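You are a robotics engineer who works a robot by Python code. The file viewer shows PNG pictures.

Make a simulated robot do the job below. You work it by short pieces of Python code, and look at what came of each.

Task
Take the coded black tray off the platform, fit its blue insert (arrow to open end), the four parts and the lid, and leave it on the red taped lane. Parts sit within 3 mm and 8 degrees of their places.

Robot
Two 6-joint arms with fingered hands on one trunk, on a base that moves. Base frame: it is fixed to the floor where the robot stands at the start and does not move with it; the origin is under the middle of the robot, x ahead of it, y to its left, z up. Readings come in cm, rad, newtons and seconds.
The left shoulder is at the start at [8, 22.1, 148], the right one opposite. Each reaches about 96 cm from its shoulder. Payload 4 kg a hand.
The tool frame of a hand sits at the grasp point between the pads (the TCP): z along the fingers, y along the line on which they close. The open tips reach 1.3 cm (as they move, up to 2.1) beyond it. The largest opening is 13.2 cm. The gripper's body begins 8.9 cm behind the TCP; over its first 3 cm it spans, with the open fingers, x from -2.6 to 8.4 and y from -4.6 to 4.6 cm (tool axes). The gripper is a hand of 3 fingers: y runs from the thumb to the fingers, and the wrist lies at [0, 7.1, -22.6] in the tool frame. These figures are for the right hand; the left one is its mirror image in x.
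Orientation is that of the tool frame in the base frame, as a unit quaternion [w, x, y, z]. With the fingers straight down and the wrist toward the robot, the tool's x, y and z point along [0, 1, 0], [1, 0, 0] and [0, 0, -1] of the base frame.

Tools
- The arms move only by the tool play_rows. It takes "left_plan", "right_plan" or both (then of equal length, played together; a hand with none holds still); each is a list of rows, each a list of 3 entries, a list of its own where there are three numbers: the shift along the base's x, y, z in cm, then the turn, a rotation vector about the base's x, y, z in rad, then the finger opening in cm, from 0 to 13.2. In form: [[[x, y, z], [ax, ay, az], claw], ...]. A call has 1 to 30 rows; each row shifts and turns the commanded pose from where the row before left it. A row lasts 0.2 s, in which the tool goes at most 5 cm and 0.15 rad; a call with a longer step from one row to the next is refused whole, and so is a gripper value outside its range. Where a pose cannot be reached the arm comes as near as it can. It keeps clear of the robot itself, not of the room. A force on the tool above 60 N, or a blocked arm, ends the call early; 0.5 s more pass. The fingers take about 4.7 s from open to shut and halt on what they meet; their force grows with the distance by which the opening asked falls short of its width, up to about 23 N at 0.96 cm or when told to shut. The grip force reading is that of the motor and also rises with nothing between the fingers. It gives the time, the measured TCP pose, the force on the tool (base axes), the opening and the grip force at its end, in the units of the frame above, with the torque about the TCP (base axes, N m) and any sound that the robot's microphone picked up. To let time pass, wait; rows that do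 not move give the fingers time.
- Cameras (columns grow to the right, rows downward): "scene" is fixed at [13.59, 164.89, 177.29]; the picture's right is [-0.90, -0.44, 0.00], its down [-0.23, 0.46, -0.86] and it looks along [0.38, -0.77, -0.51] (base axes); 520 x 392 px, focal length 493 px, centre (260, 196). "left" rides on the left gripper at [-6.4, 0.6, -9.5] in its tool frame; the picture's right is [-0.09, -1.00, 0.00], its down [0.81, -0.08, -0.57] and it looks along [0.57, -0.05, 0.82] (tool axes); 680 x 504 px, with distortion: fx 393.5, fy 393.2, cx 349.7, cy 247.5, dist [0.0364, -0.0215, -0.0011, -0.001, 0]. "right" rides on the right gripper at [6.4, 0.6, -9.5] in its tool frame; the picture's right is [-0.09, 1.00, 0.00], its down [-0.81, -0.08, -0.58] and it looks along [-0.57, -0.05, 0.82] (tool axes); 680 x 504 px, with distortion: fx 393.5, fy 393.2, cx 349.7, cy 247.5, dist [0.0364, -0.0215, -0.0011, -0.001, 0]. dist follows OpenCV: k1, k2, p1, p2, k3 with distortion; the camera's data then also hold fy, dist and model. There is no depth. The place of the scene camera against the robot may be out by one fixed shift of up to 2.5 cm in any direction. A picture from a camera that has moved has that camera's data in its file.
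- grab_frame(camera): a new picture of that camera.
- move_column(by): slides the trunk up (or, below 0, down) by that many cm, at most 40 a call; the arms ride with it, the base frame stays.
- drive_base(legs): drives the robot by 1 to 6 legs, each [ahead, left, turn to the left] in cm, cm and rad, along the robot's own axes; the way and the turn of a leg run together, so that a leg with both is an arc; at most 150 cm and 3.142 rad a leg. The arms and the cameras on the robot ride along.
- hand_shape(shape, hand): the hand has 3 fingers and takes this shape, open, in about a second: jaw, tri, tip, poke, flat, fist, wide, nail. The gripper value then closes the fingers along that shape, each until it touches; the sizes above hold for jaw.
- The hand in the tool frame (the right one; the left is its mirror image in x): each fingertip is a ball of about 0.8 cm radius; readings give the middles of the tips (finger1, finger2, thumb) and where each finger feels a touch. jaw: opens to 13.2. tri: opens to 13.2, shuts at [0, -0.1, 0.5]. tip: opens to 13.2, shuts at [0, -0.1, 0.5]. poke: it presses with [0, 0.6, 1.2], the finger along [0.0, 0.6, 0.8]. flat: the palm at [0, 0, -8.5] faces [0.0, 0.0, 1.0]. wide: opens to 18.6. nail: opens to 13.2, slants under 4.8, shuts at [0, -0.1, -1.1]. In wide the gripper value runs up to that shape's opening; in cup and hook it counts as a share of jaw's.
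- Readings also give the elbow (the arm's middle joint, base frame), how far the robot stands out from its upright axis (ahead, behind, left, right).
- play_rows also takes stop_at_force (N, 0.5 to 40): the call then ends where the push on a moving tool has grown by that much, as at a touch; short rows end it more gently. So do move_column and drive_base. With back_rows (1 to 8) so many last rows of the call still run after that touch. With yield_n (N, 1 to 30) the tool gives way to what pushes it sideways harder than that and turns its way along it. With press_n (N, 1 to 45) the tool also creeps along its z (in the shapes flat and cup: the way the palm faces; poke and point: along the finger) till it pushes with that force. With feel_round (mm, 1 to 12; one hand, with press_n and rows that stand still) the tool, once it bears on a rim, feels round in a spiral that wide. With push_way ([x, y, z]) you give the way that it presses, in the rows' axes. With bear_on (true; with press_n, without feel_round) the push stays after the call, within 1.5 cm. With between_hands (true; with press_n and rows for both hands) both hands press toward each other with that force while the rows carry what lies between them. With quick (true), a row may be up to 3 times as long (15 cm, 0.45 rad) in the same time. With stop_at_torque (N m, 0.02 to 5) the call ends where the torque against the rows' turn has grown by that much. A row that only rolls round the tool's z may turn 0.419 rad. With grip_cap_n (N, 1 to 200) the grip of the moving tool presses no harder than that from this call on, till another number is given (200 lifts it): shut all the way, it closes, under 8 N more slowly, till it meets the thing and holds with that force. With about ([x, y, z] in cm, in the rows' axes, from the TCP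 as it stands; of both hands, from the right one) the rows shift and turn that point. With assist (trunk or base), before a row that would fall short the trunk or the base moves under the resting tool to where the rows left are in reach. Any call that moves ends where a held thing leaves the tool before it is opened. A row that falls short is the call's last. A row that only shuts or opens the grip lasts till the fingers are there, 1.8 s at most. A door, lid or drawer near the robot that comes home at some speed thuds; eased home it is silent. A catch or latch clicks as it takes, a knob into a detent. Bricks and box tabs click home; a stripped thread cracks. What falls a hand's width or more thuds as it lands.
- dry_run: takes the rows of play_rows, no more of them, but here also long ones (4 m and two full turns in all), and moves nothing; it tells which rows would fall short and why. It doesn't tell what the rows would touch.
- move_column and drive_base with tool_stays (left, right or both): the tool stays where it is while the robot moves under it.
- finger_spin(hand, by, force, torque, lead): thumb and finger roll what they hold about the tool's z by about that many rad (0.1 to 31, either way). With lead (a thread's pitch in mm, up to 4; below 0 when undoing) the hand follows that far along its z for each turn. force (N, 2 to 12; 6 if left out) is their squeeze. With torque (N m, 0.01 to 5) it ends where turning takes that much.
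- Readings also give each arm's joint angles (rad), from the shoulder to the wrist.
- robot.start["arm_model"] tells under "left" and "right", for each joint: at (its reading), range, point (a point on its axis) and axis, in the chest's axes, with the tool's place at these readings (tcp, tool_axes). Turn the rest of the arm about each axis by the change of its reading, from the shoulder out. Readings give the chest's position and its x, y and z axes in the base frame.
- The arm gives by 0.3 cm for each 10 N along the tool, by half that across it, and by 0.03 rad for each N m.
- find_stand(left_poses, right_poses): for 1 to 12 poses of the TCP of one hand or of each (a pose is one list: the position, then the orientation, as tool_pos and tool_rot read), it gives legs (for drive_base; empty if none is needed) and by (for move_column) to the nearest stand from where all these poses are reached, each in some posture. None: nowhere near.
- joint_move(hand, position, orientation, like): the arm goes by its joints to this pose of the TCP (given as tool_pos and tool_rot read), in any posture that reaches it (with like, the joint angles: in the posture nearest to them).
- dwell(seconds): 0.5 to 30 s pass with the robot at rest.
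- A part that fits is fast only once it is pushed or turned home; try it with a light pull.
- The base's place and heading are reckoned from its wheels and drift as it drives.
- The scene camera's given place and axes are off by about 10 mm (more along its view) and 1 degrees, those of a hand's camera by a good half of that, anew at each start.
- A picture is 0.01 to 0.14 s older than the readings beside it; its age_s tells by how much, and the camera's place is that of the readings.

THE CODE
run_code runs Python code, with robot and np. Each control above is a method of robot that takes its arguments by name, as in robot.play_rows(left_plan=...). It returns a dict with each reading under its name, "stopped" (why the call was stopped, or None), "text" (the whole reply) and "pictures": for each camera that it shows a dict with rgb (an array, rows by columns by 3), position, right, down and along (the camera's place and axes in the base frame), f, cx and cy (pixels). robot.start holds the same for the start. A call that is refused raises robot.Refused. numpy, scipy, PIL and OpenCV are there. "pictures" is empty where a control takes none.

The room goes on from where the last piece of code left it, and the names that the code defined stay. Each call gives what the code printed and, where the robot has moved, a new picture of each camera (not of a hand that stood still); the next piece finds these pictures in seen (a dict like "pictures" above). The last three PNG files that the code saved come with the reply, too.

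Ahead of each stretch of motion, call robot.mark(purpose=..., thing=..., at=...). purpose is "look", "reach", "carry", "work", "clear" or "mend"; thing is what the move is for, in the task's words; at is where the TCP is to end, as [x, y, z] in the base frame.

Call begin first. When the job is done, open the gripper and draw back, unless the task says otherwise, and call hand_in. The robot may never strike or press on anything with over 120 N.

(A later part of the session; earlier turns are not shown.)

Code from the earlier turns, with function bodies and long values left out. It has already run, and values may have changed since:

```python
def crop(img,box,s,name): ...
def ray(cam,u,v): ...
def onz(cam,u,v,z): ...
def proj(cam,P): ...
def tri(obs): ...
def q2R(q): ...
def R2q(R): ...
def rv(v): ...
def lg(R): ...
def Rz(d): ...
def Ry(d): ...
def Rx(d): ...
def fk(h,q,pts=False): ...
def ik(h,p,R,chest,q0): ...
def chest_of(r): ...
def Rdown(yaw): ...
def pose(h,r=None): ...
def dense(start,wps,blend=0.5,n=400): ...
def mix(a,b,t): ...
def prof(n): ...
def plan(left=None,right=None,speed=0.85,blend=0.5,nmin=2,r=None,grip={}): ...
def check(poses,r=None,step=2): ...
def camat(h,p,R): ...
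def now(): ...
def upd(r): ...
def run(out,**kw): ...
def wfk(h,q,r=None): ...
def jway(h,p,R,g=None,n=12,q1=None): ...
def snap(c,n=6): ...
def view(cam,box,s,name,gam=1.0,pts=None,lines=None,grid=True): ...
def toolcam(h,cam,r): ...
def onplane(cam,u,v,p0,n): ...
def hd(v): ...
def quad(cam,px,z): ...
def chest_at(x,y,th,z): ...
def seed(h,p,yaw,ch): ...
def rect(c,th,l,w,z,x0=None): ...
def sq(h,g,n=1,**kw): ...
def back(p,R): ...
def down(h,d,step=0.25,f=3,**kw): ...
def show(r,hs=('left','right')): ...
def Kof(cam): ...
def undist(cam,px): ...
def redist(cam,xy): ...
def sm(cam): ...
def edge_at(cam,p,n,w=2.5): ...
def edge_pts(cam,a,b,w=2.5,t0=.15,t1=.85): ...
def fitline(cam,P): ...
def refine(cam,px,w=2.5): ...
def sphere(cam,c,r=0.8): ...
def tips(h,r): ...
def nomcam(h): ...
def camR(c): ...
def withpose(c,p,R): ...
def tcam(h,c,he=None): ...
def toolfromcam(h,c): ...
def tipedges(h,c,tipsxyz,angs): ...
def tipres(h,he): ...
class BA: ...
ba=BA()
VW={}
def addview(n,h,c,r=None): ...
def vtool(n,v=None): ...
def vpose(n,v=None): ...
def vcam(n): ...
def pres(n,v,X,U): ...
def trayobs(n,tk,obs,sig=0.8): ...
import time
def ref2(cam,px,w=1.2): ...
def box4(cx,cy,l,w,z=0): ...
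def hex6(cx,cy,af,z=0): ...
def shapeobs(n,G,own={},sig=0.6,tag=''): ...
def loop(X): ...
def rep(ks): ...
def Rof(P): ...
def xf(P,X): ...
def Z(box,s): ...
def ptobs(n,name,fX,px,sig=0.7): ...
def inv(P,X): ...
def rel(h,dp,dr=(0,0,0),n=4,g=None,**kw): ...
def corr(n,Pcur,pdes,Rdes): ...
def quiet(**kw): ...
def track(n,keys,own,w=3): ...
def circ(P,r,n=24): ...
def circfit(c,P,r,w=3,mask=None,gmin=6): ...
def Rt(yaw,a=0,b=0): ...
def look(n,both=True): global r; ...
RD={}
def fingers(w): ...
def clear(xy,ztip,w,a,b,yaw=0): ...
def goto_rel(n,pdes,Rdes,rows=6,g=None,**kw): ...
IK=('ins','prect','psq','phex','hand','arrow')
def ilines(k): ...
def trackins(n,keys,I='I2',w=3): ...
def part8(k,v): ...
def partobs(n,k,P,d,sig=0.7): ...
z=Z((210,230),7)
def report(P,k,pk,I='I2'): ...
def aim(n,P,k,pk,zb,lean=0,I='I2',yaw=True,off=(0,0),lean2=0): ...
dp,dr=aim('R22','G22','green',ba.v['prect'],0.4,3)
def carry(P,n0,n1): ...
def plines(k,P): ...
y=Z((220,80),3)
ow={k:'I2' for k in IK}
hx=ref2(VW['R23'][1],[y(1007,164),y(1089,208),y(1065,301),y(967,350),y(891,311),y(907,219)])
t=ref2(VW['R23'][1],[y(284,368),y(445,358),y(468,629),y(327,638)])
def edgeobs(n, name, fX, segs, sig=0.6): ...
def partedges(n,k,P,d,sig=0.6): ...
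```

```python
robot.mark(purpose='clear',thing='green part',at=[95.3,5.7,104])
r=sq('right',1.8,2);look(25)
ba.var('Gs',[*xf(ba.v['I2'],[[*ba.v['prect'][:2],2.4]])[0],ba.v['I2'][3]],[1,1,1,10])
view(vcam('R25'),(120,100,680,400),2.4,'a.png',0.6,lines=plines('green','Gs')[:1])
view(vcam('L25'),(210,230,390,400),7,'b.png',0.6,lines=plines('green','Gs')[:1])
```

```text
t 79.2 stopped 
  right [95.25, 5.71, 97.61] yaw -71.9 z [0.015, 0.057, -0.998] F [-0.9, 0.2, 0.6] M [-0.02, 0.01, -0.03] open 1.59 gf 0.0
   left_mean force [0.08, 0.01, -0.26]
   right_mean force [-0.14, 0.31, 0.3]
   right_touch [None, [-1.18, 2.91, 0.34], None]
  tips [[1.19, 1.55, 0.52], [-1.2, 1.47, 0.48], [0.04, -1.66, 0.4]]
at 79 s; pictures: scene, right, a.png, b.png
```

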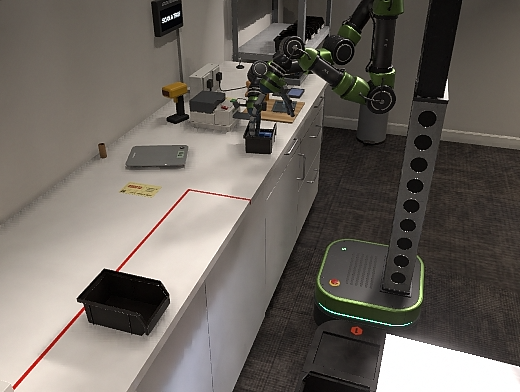

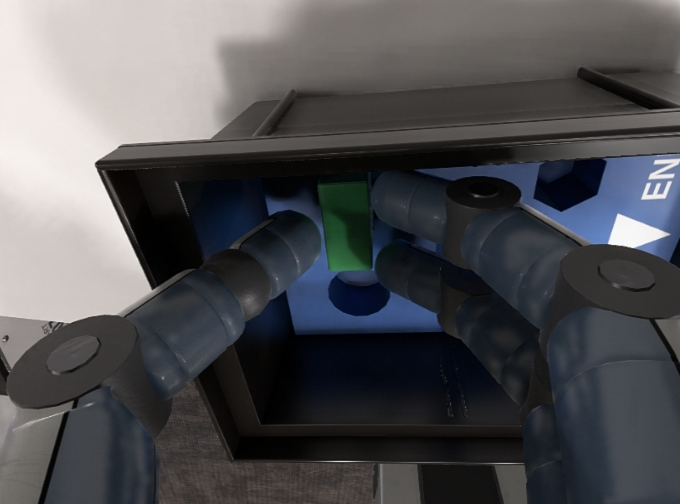

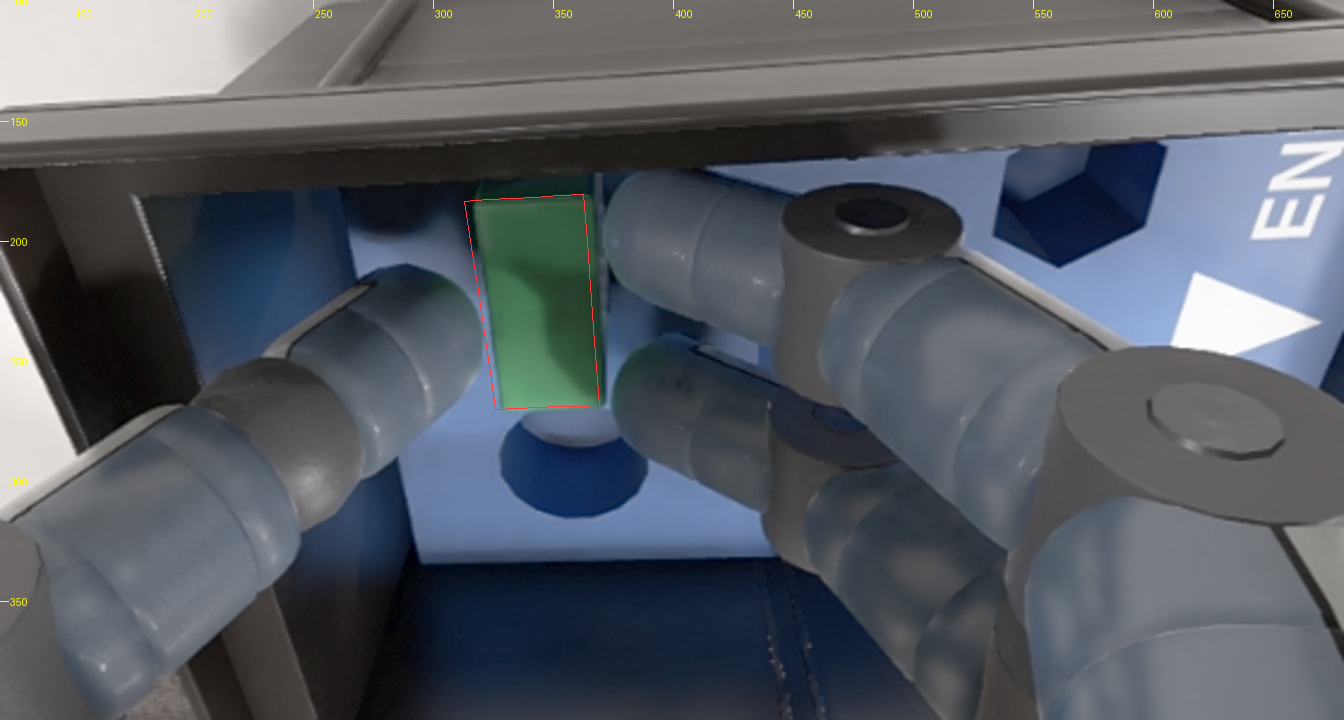

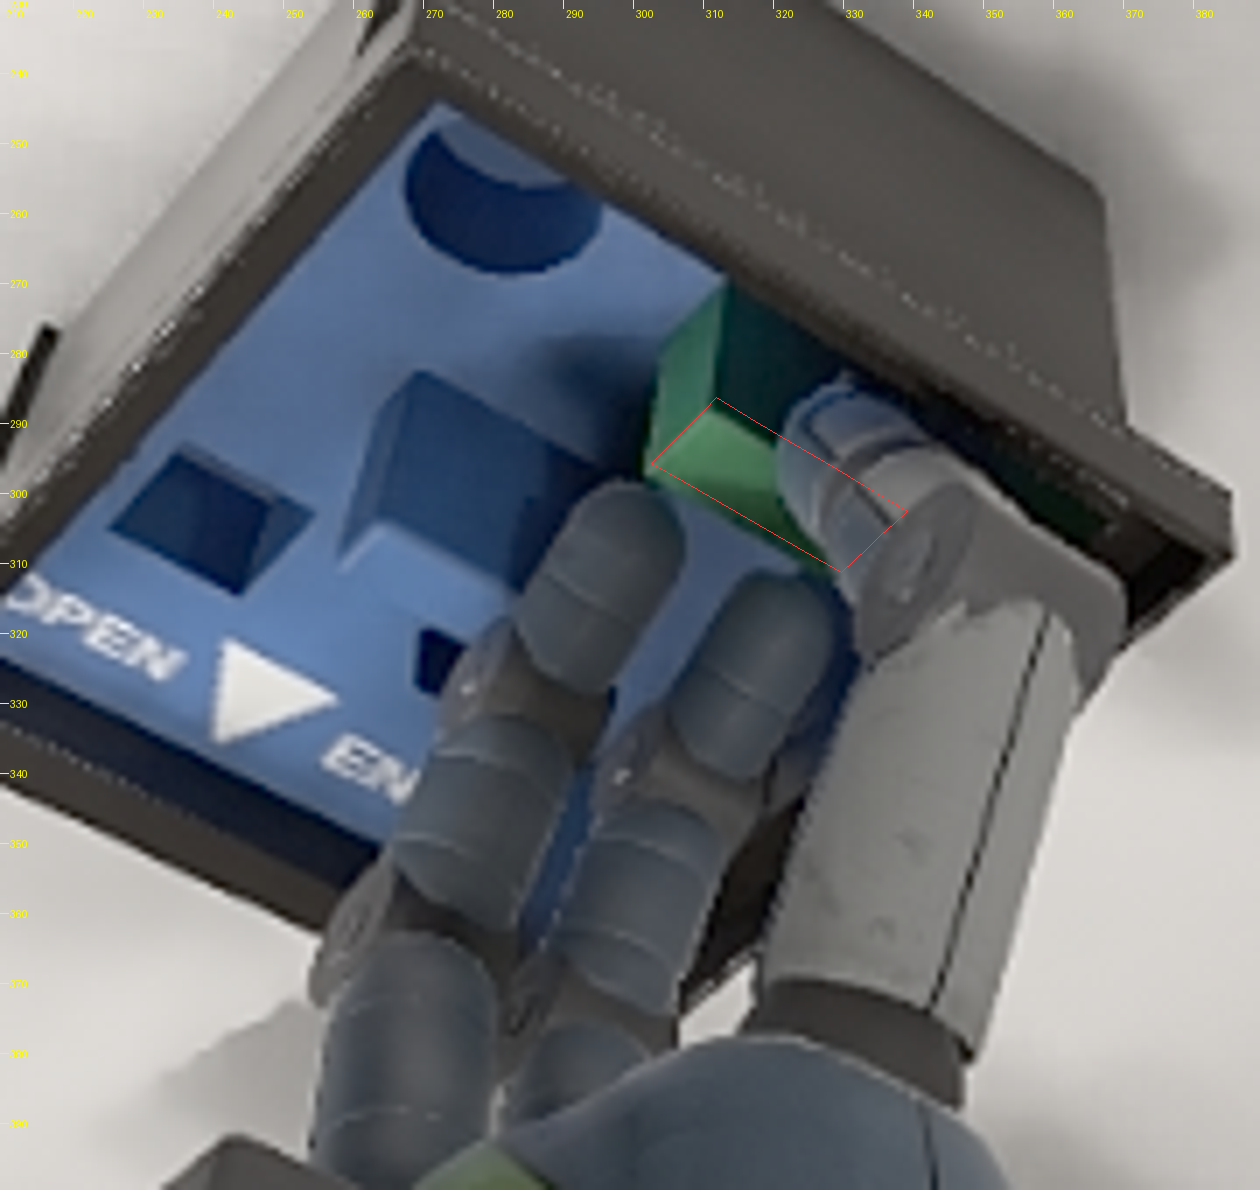

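```python
for a in (0,3):
    for b in (0,2,4):
        print(a,b,[ (clear((3,-2.24),zt,1.55,a,b),clear((3,-2.24),zt,1.9,a,b)) for zt in (5.0,)])
Pb=ba.v['Pblack'];Rb=Rt(Pb[3],0,1.5);p,R,_=pose('right')
o,ps=plan(right=[(p+[0,0,6],R,1.8),([102,-14,105.5],Rt(-70,2,0),3.0),([Pb[0],Pb[1],104],Rb,3.2),([Pb[0],Pb[1],100.2],Rb,3.2)],speed=0.55,blend=0.45);check(ps)
d=robot.dry_run(**o)['text'];print(d)
robot.mark(purpose='reach',thing='black square part',at=[Pb[0],Pb[1],97.3])
if d.startswith('every'):
    r=run(o);look(26)
    ba.var('hblack',[4.88],[.3])
    view(vcam('R26'),(200,60,500,320),4.4,'a.png',0.55,lines=plines('black','Pblack')[:1])
    view(vcam('L26'),(160,190,400,410),5.5,'b.png',0.6)
```

```text
0 0 [({'handle': 0.21}, {'handle': 0.01})]
0 2 [({'handle': 0.18}, {'handle': -0.02})]
0 4 [({'handle': 0.15}, {'handle': -0.05})]
3 0 [({'handle': 0.3}, {'handle': 0.09})]
3 2 [({'handle': 0.28}, {'handle': 0.07})]
3 4 [({'handle': 0.25}, {'handle': 0.04})]
right 20 rows; margins 0.85 0.79 0.67 0.57 0.47 0.38 0.30 0.23 0.19 0.21 0.26 0.26 q [-0.05  0.55  0.    1.03  0.68 -1.74  1.42]
every row is in reach
right fingertips at the last pose, as now bent (base frame): [[113.0, -26.6, 99.7], [110.8, -27.6, 99.8], [110.6, -24.3, 99.8]]
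t 84.5 stopped 
  right [111.41, -25.65, 100.4] yaw -65.4 z [-0.02, -0.011, -1.0] F [0.4, 0.2, 0.0] M [0.01, 0.01, 0.0] open 3.12 gf 0.2
at 84 s; pictures: scene, right, a.png, b.png
```

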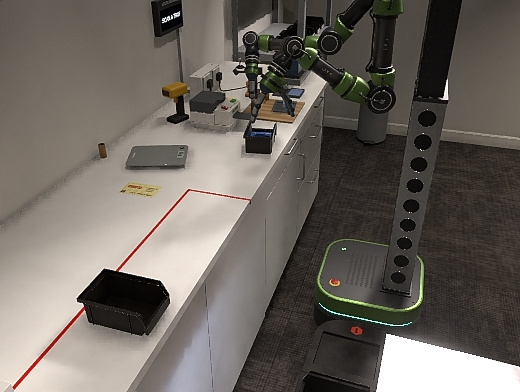

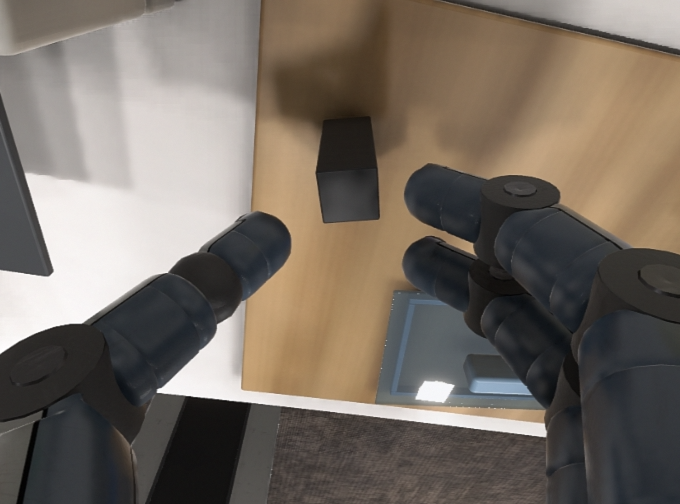

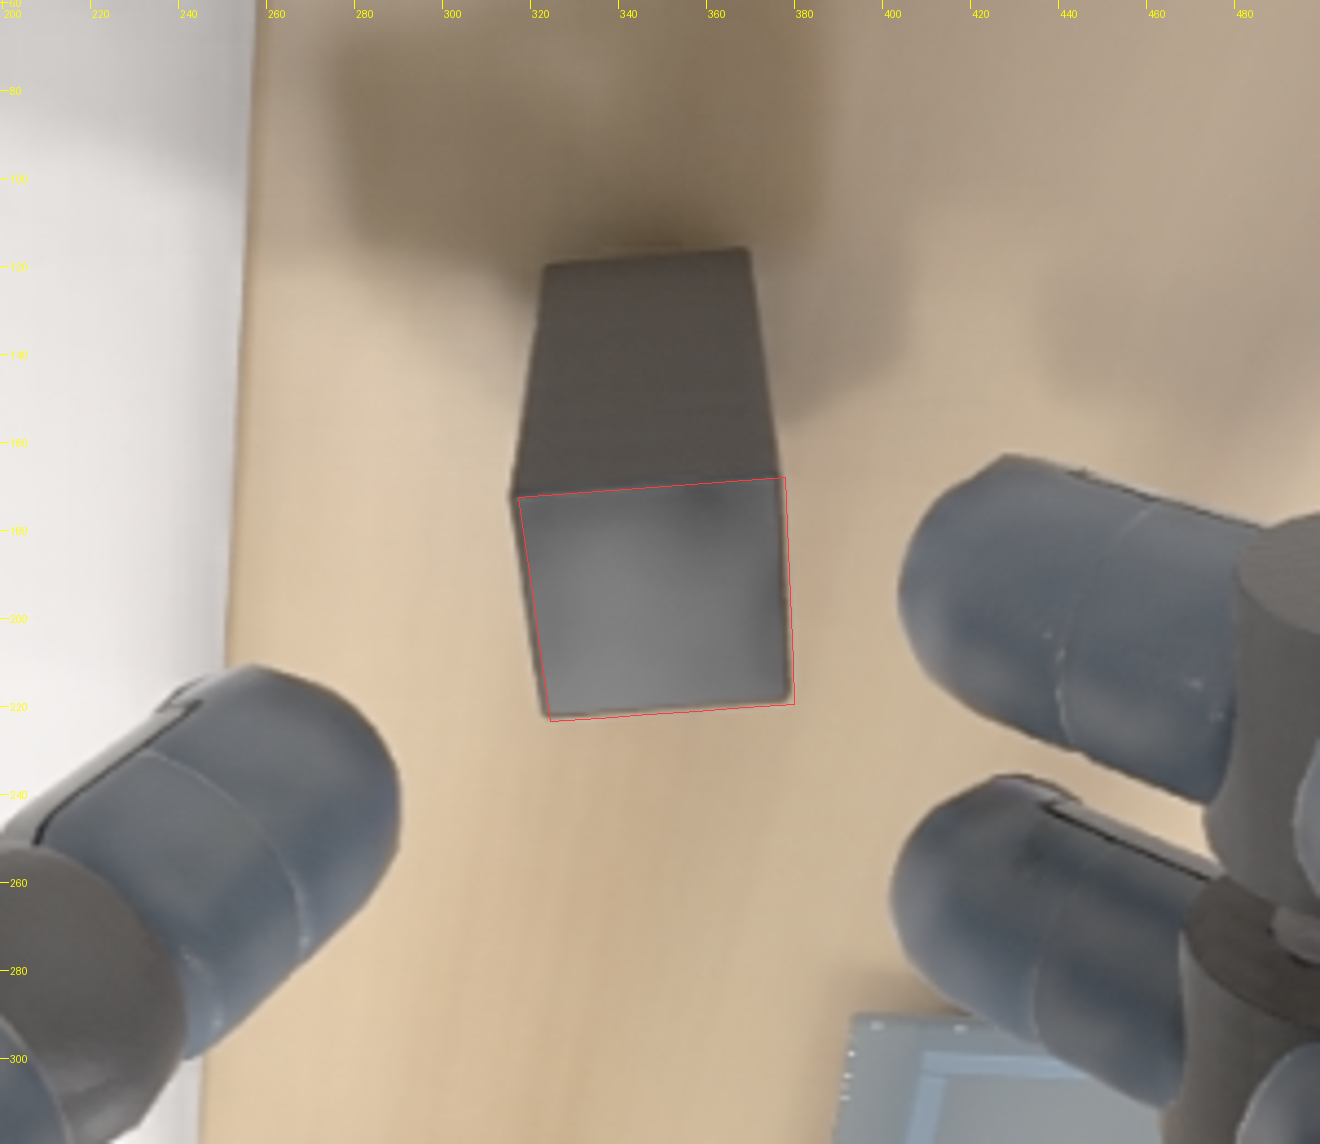

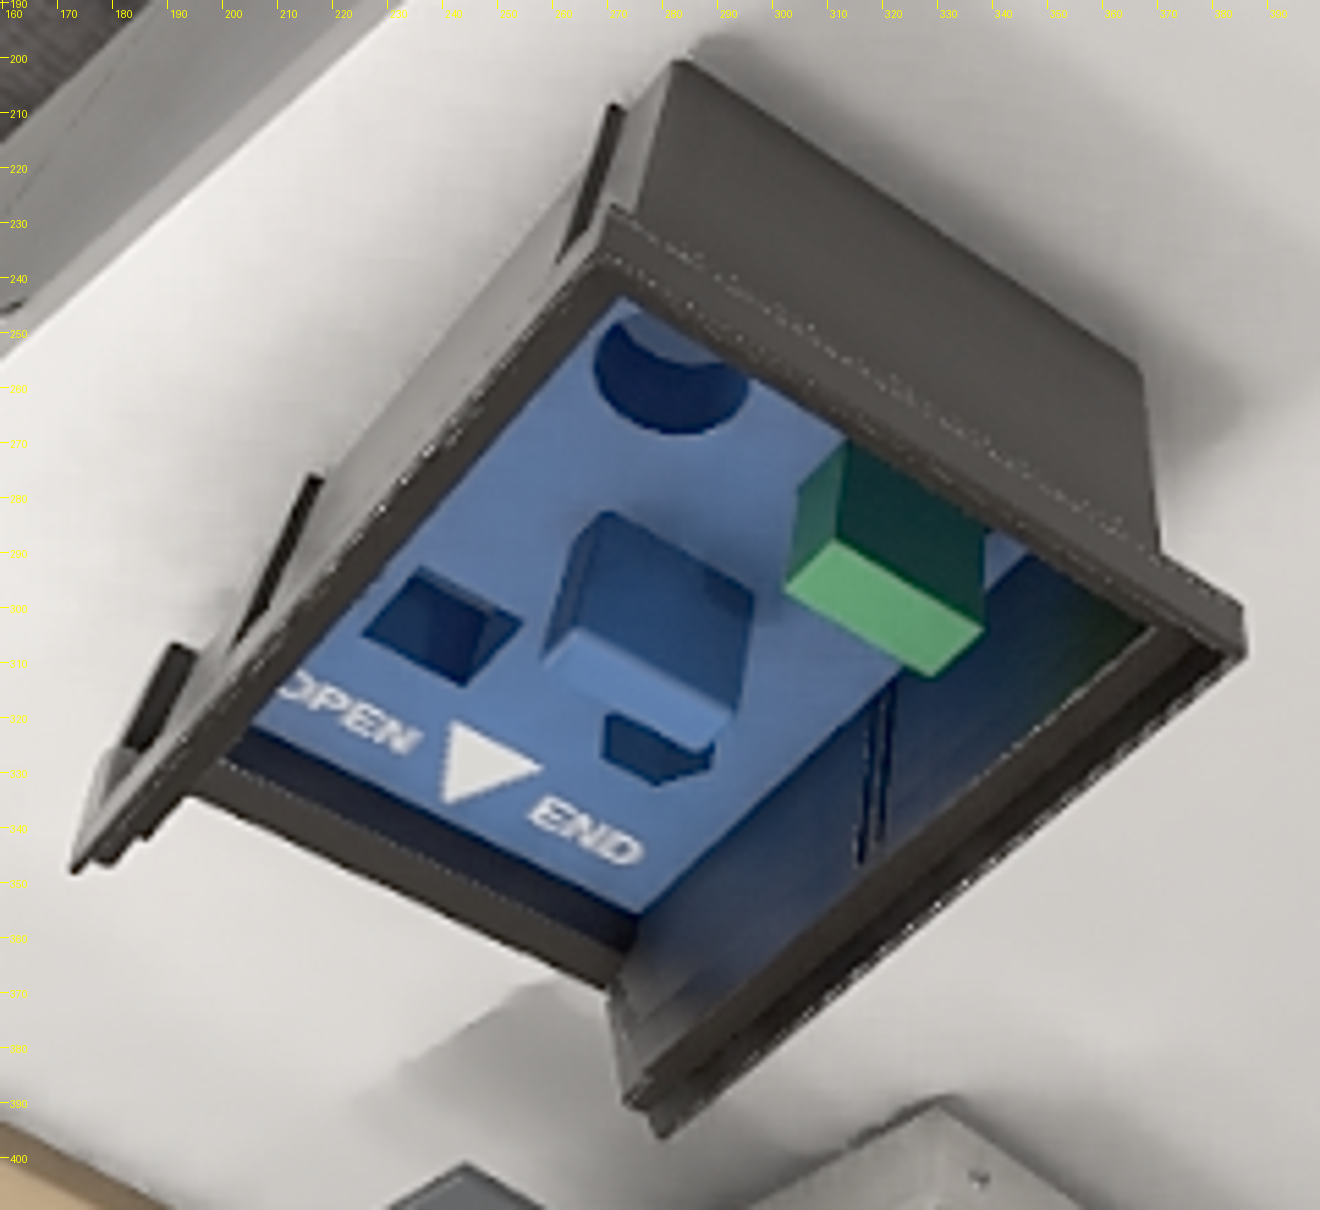

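```python
z=Z((200,60),4.4)
partobs('R26','black','Pblack',{0:z(508,493),1:z(782,474),2:z(794,703),3:z(543,721),4:z(543,264),5:z(750,247)})
t0=time.time();quiet();print(time.time()-t0);rep(['Pblack','black','hblack'])
Pb=ba.v['Pblack'];Rg=Rt(Pb[3],0.5,1);pg=Pb[:3]+[0,0,-0.62]-Rg@[0,-0.03,.45]
r=goto_rel('R26',pg,Rg,6,2.8);look(27,False)
def tipsin(n,P):
    p,R=vtool('R%s'%n);print('tips in part',inv(ba.v[P],p+np.array(RD[n]['right_fingertips'])@R.T).round(2).tolist())
G=track('R27',['black'],{'black':'Pblack'},5);print(G);shapeobs('R27',G,sig=1)
quiet(free=['dR27']);tipsin(27,'Pblack')
view(vcam('R27'),(200,80,500,340),4.4,'a.png',0.55,lines=plines('black','Pblack')[:1])
```

```text
{'R23i': 0.19, 'L23i': 0.27, 'R23j': 0.56, 'R23green': 0.78, 'L23green': 0.69, 'R23greene': 0.1, 'R26black': 0.57}
8.430446863174438
Pblack [111.36 -25.73  97.56 -65.21] [0.04 0.04 0.06 0.22]
black [1.94] [0.01]
hblack [4.97] [0.08]
t 86.1 stopped 
  right [111.3, -25.73, 97.33] yaw -64.9 z [-0.02, -0.0, -1.0] F [0.1, 0.4, -0.3] M [-0.01, 0.0, 0.02] open 2.9 gf 0.1
{'black': array([[307.35, 222.46],
       [383.94, 218.47],
       [385.94, 274.73],
       [316.4 , 278.46]])}
{'L23i': 0.27, 'R23j': 0.56, 'R23green': 0.78, 'L23green': 0.69, 'R23greene': 0.1, 'R26black': 0.57, 'R27': 0.76}
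tips in part [[2.23, 1.19, -0.78], [2.21, -1.24, -0.76], [-2.45, -0.08, -0.63]]
at 86 s; pictures: scene, right, a.png
```

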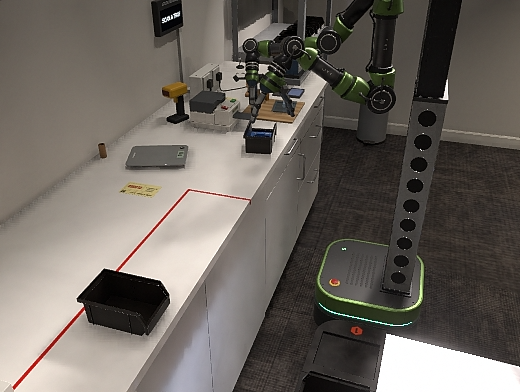

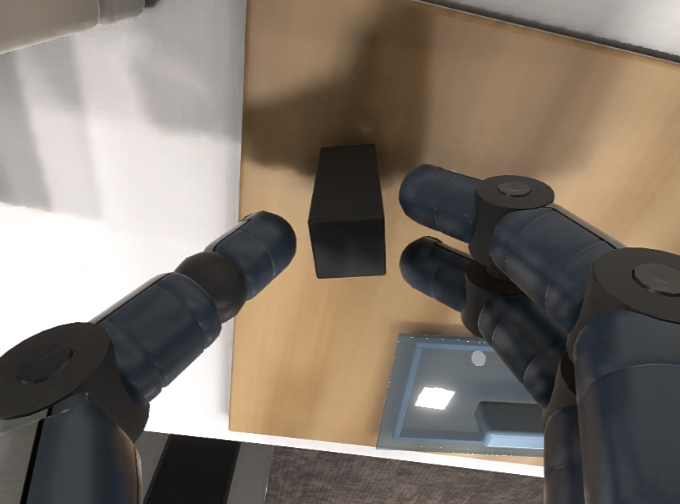

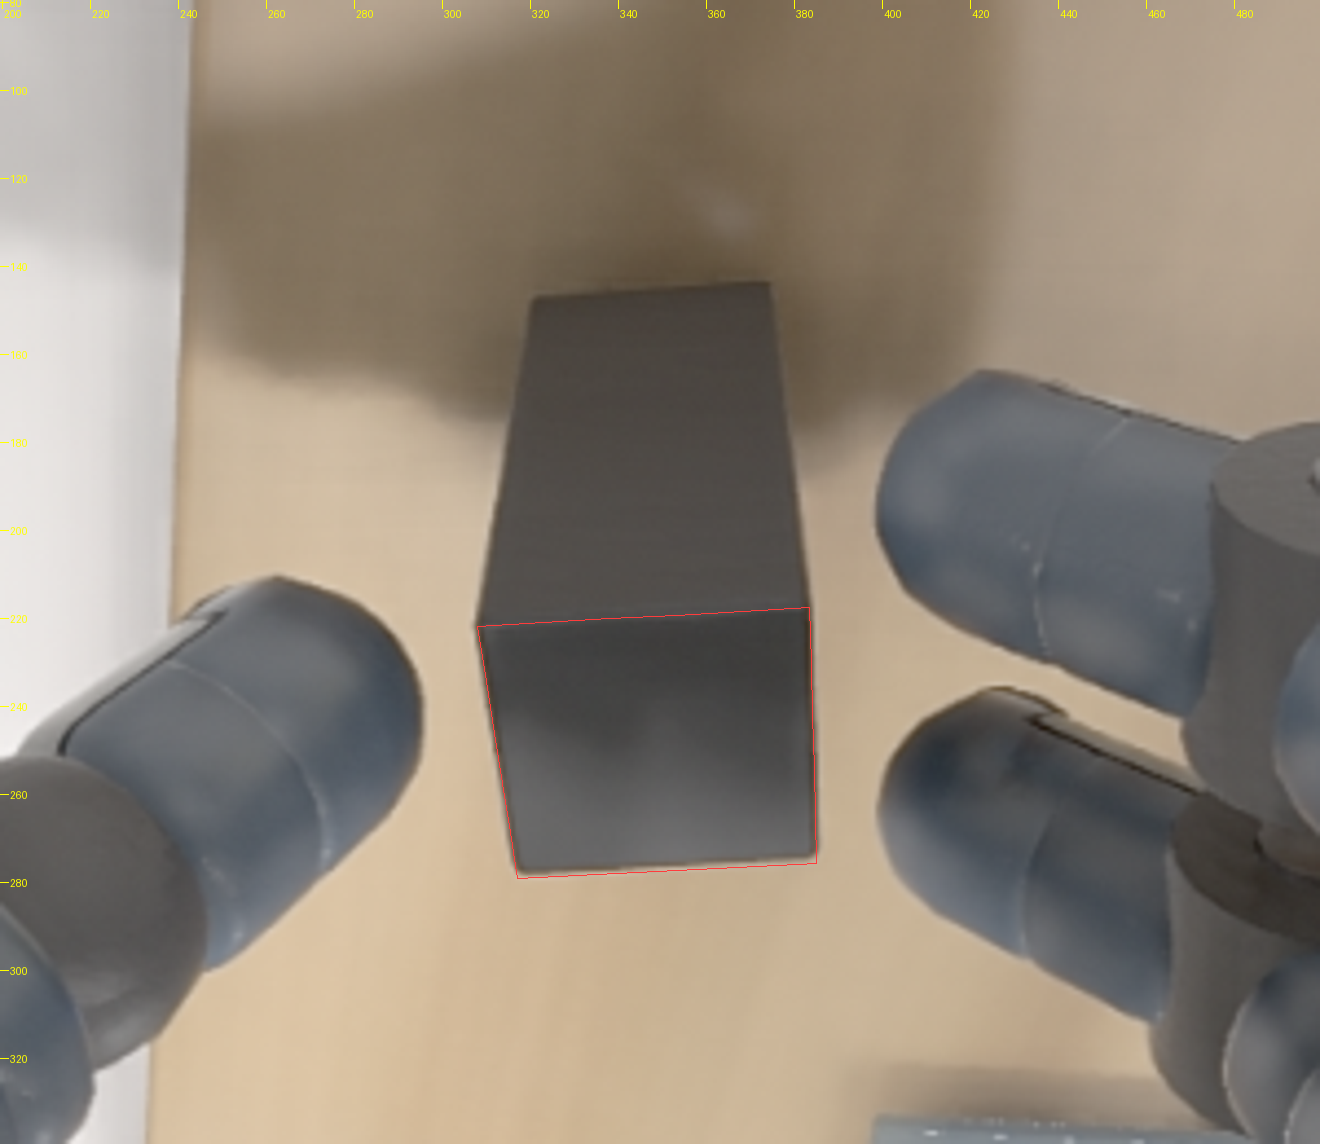

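```python
z=Z((200,80),4.4)
partobs('R27','black','Pblack',{4:z(531,296),5:z(771,281)})
r=sq('right',0,2,grip_cap_n=7);look(28,False)
view(vcam('R28'),(200,80,500,340),4.4,'a.png',0.55,lines=plines('black','Pblack')[:2])
```

```text
t 87.2 stopped 
  right [111.29, -25.72, 97.31] yaw -64.9 z [-0.02, -0.0, -1.0] F [-0.6, 0.3, 0.8] M [-0.02, 0.02, 0.02] open 1.6 gf 6.6
   left_mean force [0.22, 0.07, -0.11]
   right_mean force [0.02, -0.08, -0.06]
   right_touch [[0.97, 0.89, 0.65], [-1.05, 1.02, 0.55], [0.06, -1.0, 0.42]]
  tips [[1.17, 1.54, 0.63], [-1.18, 1.6, 0.6], [0.06, -1.73, 0.37]]
at 87 s; pictures: scene, right, a.png
```

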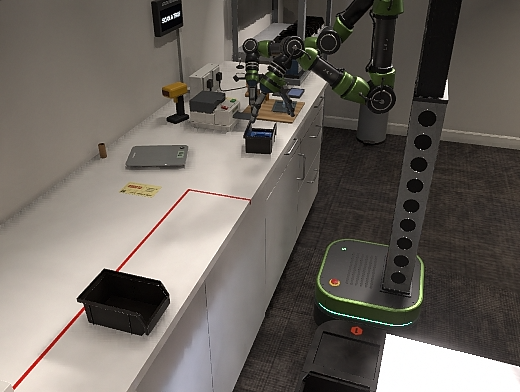

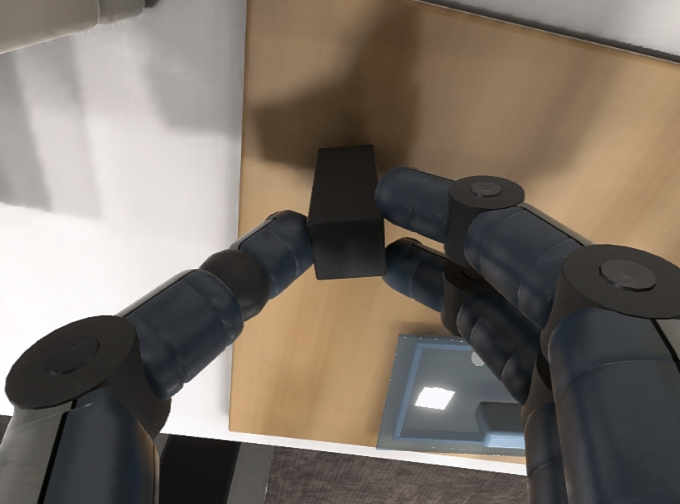

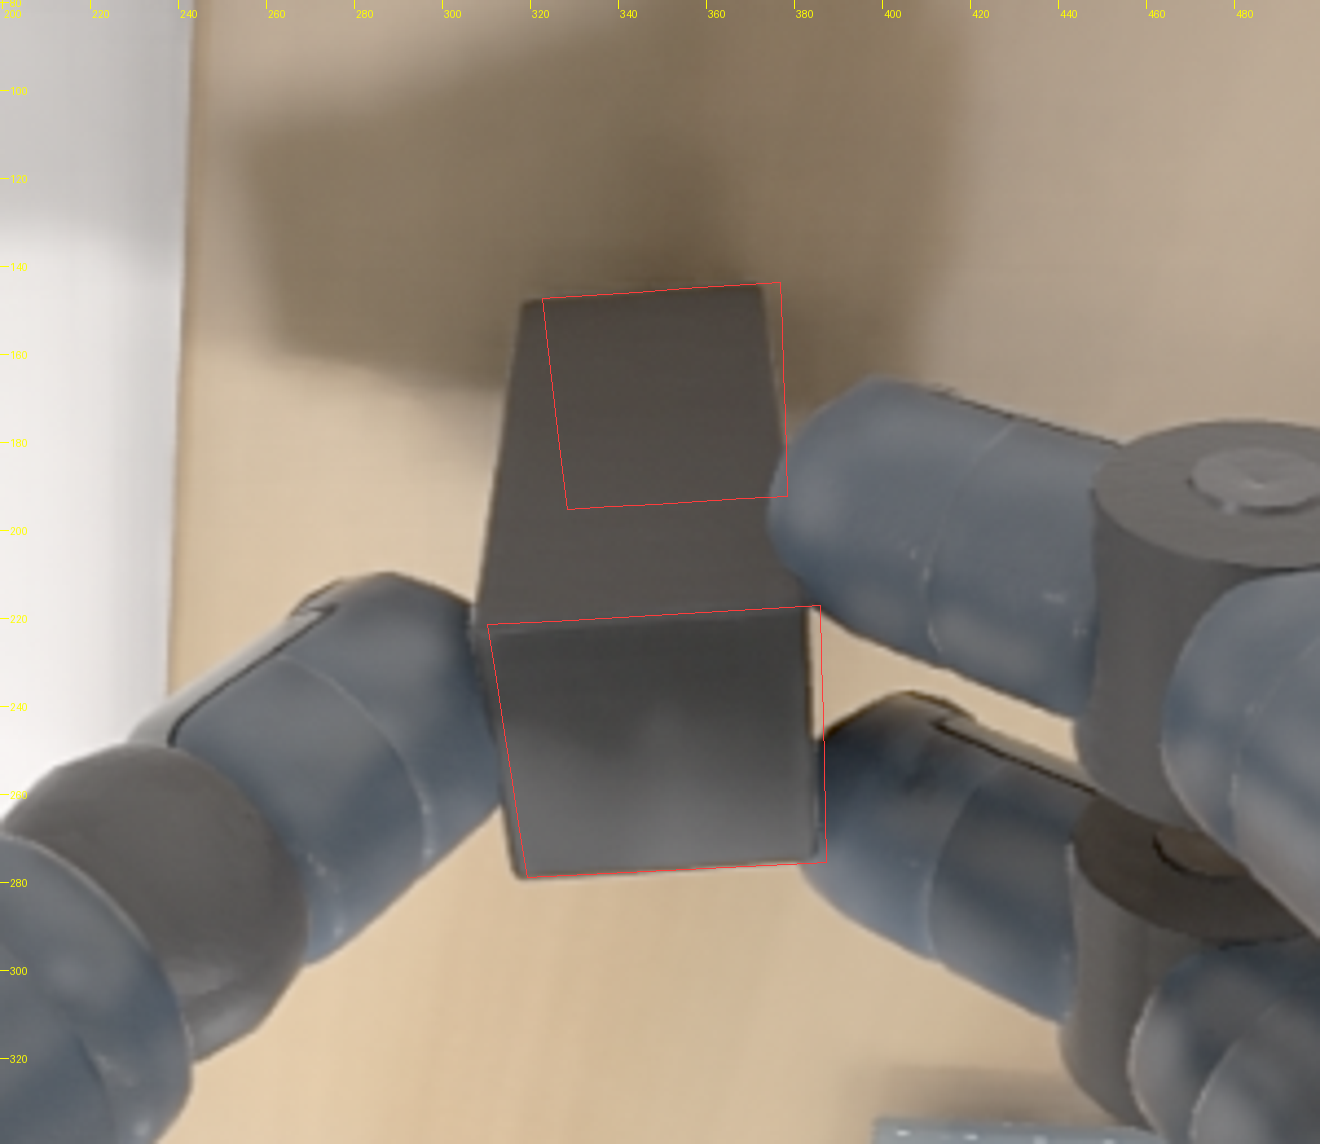

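```python
I=ba.v['I2'];tg=xf(I,[[*ba.v['psq'][:2],0]])[0];p,R,_=pose('right');Rp=Rt(I[3],-0.5,1)
o,ps=plan(right=[(p+[0,0,8],R),([tg[0],tg[1],106],Rp),([tg[0],tg[1],102.4],Rp)],speed=0.55,blend=0.45);check(ps)
robot.mark(purpose='carry',thing='black square part',at=[tg[0],tg[1],97.2])
r=run(o);look(29)
view(vcam('R29'),(120,20,500,310),3.5,'a.png',0.55,lines=ilines('I2'))
view(vcam('L29'),(190,240,370,410),7,'b.png',0.55)
```

```text
right 18 rows; margins 0.34 0.28 0.18 0.18 0.22 0.28 0.34 0.41 0.49 0.54 0.54 q [-0.61  0.35  0.    1.41  0.63 -1.47  2.05]
t 91.6 stopped 
  right [93.11, -2.22, 102.43] yaw -71.6 z [-0.011, -0.01, -1.0] F [0.1, 0.5, -1.2] M [0.02, 0.01, 0.0] open 1.59 gf 6.5
   right_touch [[0.98, 0.99, 0.53], [-0.95, 1.1, 0.55], [0.0, -0.99, 0.41]]
at 92 s; pictures: scene, right, a.png, b.png
```

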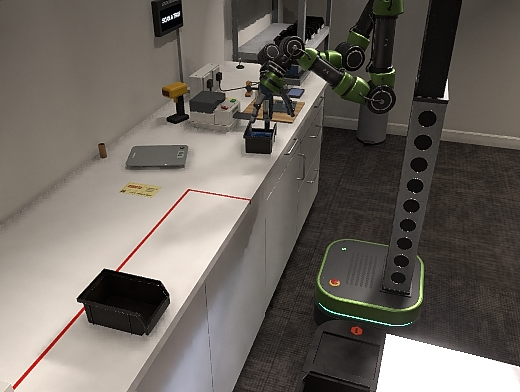

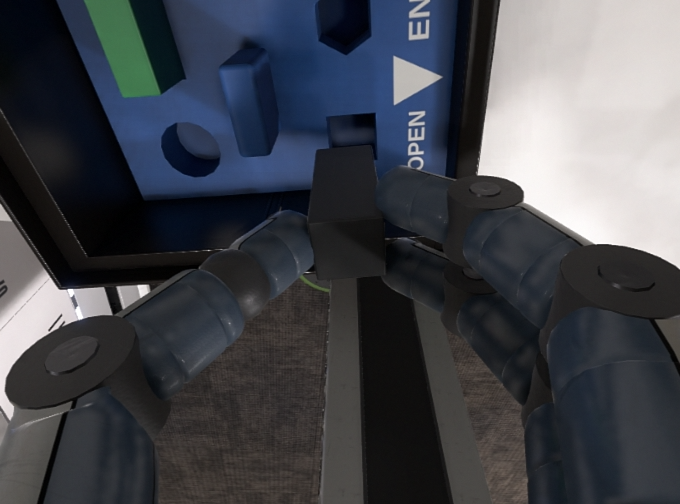

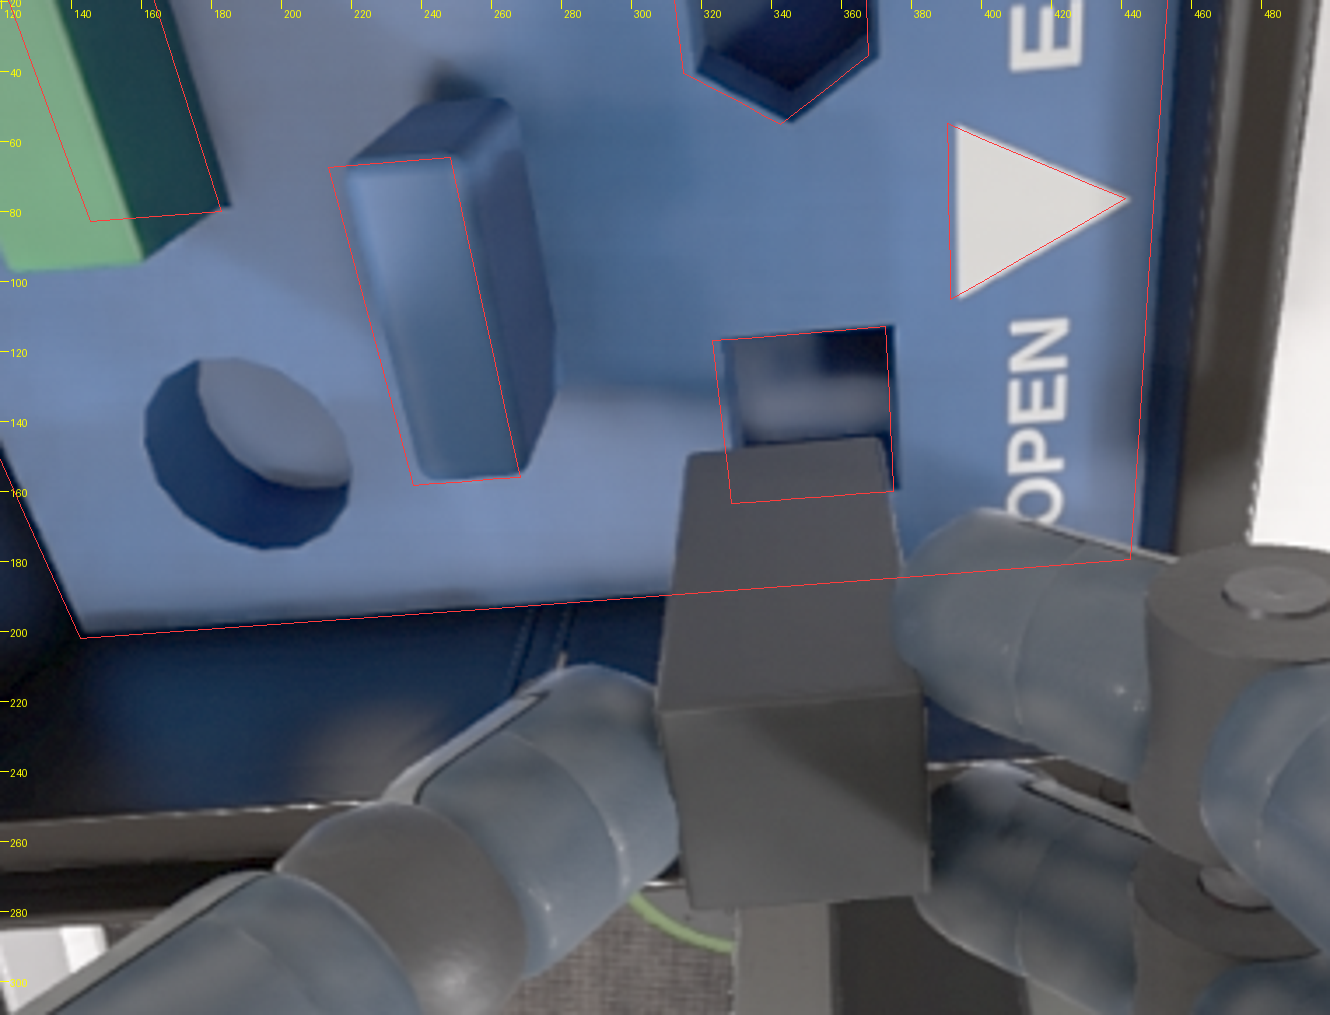

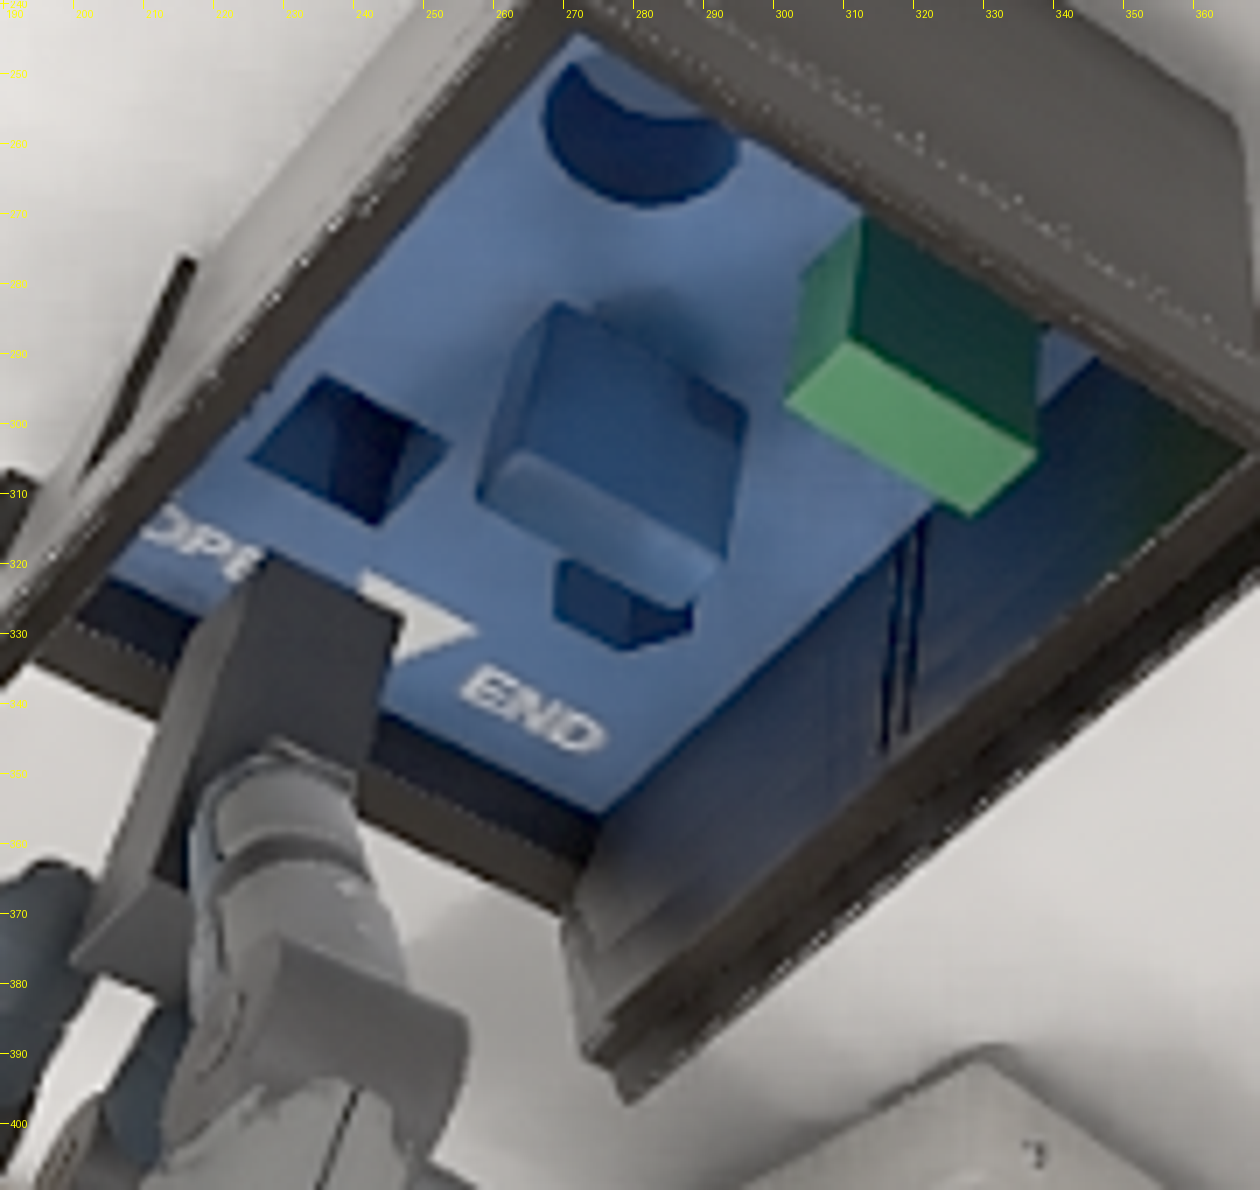

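```python
ba.var('I3',ba.v['I2'],[.2,.2,.02,1]);ow={k:'I3' for k in IK}
y=Z((120,20),3.5);z=Z((190,240),7)
def roundobs(n,I,mask=None):
    c=vcam(n);P,r_,m,s=circfit(c,xf(ba.v[I],[[-4.185,-2.25,0]])[0],1.267,4,mask);print('round',round(r_,3),m,round(s,3))
    ptobs(n,'round',lambda v:xf(v[I],[[-4.185,-2.25,0]]),proj(c,P),0.4)
trackins('R29',['arrow'],'I3',4);trackins('L29',['psq'],'I3');roundobs('R29','I3')
shapeobs('R29',{'psq':[y(720,339),y(895,324),y(900,488),None],'phex':[None,None,y(878,55),y(791,123),y(695,72),None],'ins':[None,None,None,y(86,631)]},ow,tag='j')
shapeobs('L29',{'ins':[None,z(601,815),None,None],'arrow':[z(480,629),None,z(358,569)]},ow,tag='j')
ba.var('B29',carry(ba.v['Pblack'],'R28','R29'),[2,2,2,10,10,10])
partobs('R29','black','B29',{0:y(656,712),1:y(922,693),2:y(932,892),3:y(689,910),4:y(688,452),5:y(882,436)})
partobs('L29','black','B29',{7:z(271,550),4:z(403,620),6:z(198,624),3:z(153,877),2:z(70,959)})
quiet();rep(['B29','I3','black','hblack']);report('B29','black',ba.v['psq'],'I3')
dp,dr=aim('R29','B29','black',ba.v['psq'],0.4,0.7,'I3');print(dp,np.degrees(dr))
if np.linalg.norm(dp[:2])<0.5:
    r=rel('right',dp,dr,7);look(30)
    ba.var('B30',carry(ba.v['B29'],'R29','R30'),[2,2,2,10,10,10])
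    view(vcam('R30'),(120,20,500,310),3.5,'a.png',0.55)
    view(vcam('L30'),(190,240,370,410),7,'b.png',0.55)
```

```text
round 1.267 40 0.01
{'R29i': 0.22, 'L29i': 0.15, 'R29round': 0.15, 'R29j': 0.37, 'L29j': 0.72, 'R29black': 0.76, 'L29black': 0.61}
B29 [ 93.06  -2.24 102.62 -71.6    0.23   0.75] [0.06 0.06 0.04 0.46 0.31 0.29]
I3 [ 94.32   1.14  94.33 -71.73] [0.06 0.06 0.02 0.17]
black [1.94] [0.01]
hblack [4.95] [0.04]
bottom off [-0.25  0.01  3.34] top off [-0.19 -0.01  8.29] yaw off 0.1
[ 0.08 -0.24 -2.94] [-0.12  0.2  -0.13]
t 93.4 stopped 
  right [93.27, -2.58, 99.54] yaw -71.5 z [-0.019, -0.017, -1.0] F [0.0, -0.1, 0.0] M [0.0, -0.02, -0.02] open 1.57 gf 7.2
   right_touch [[0.96, 1.01, 0.48], [-1.05, 0.97, 0.54], [-0.01, -1.0, 0.4]]
at 93 s; pictures: scene, right, a.png, b.png
```

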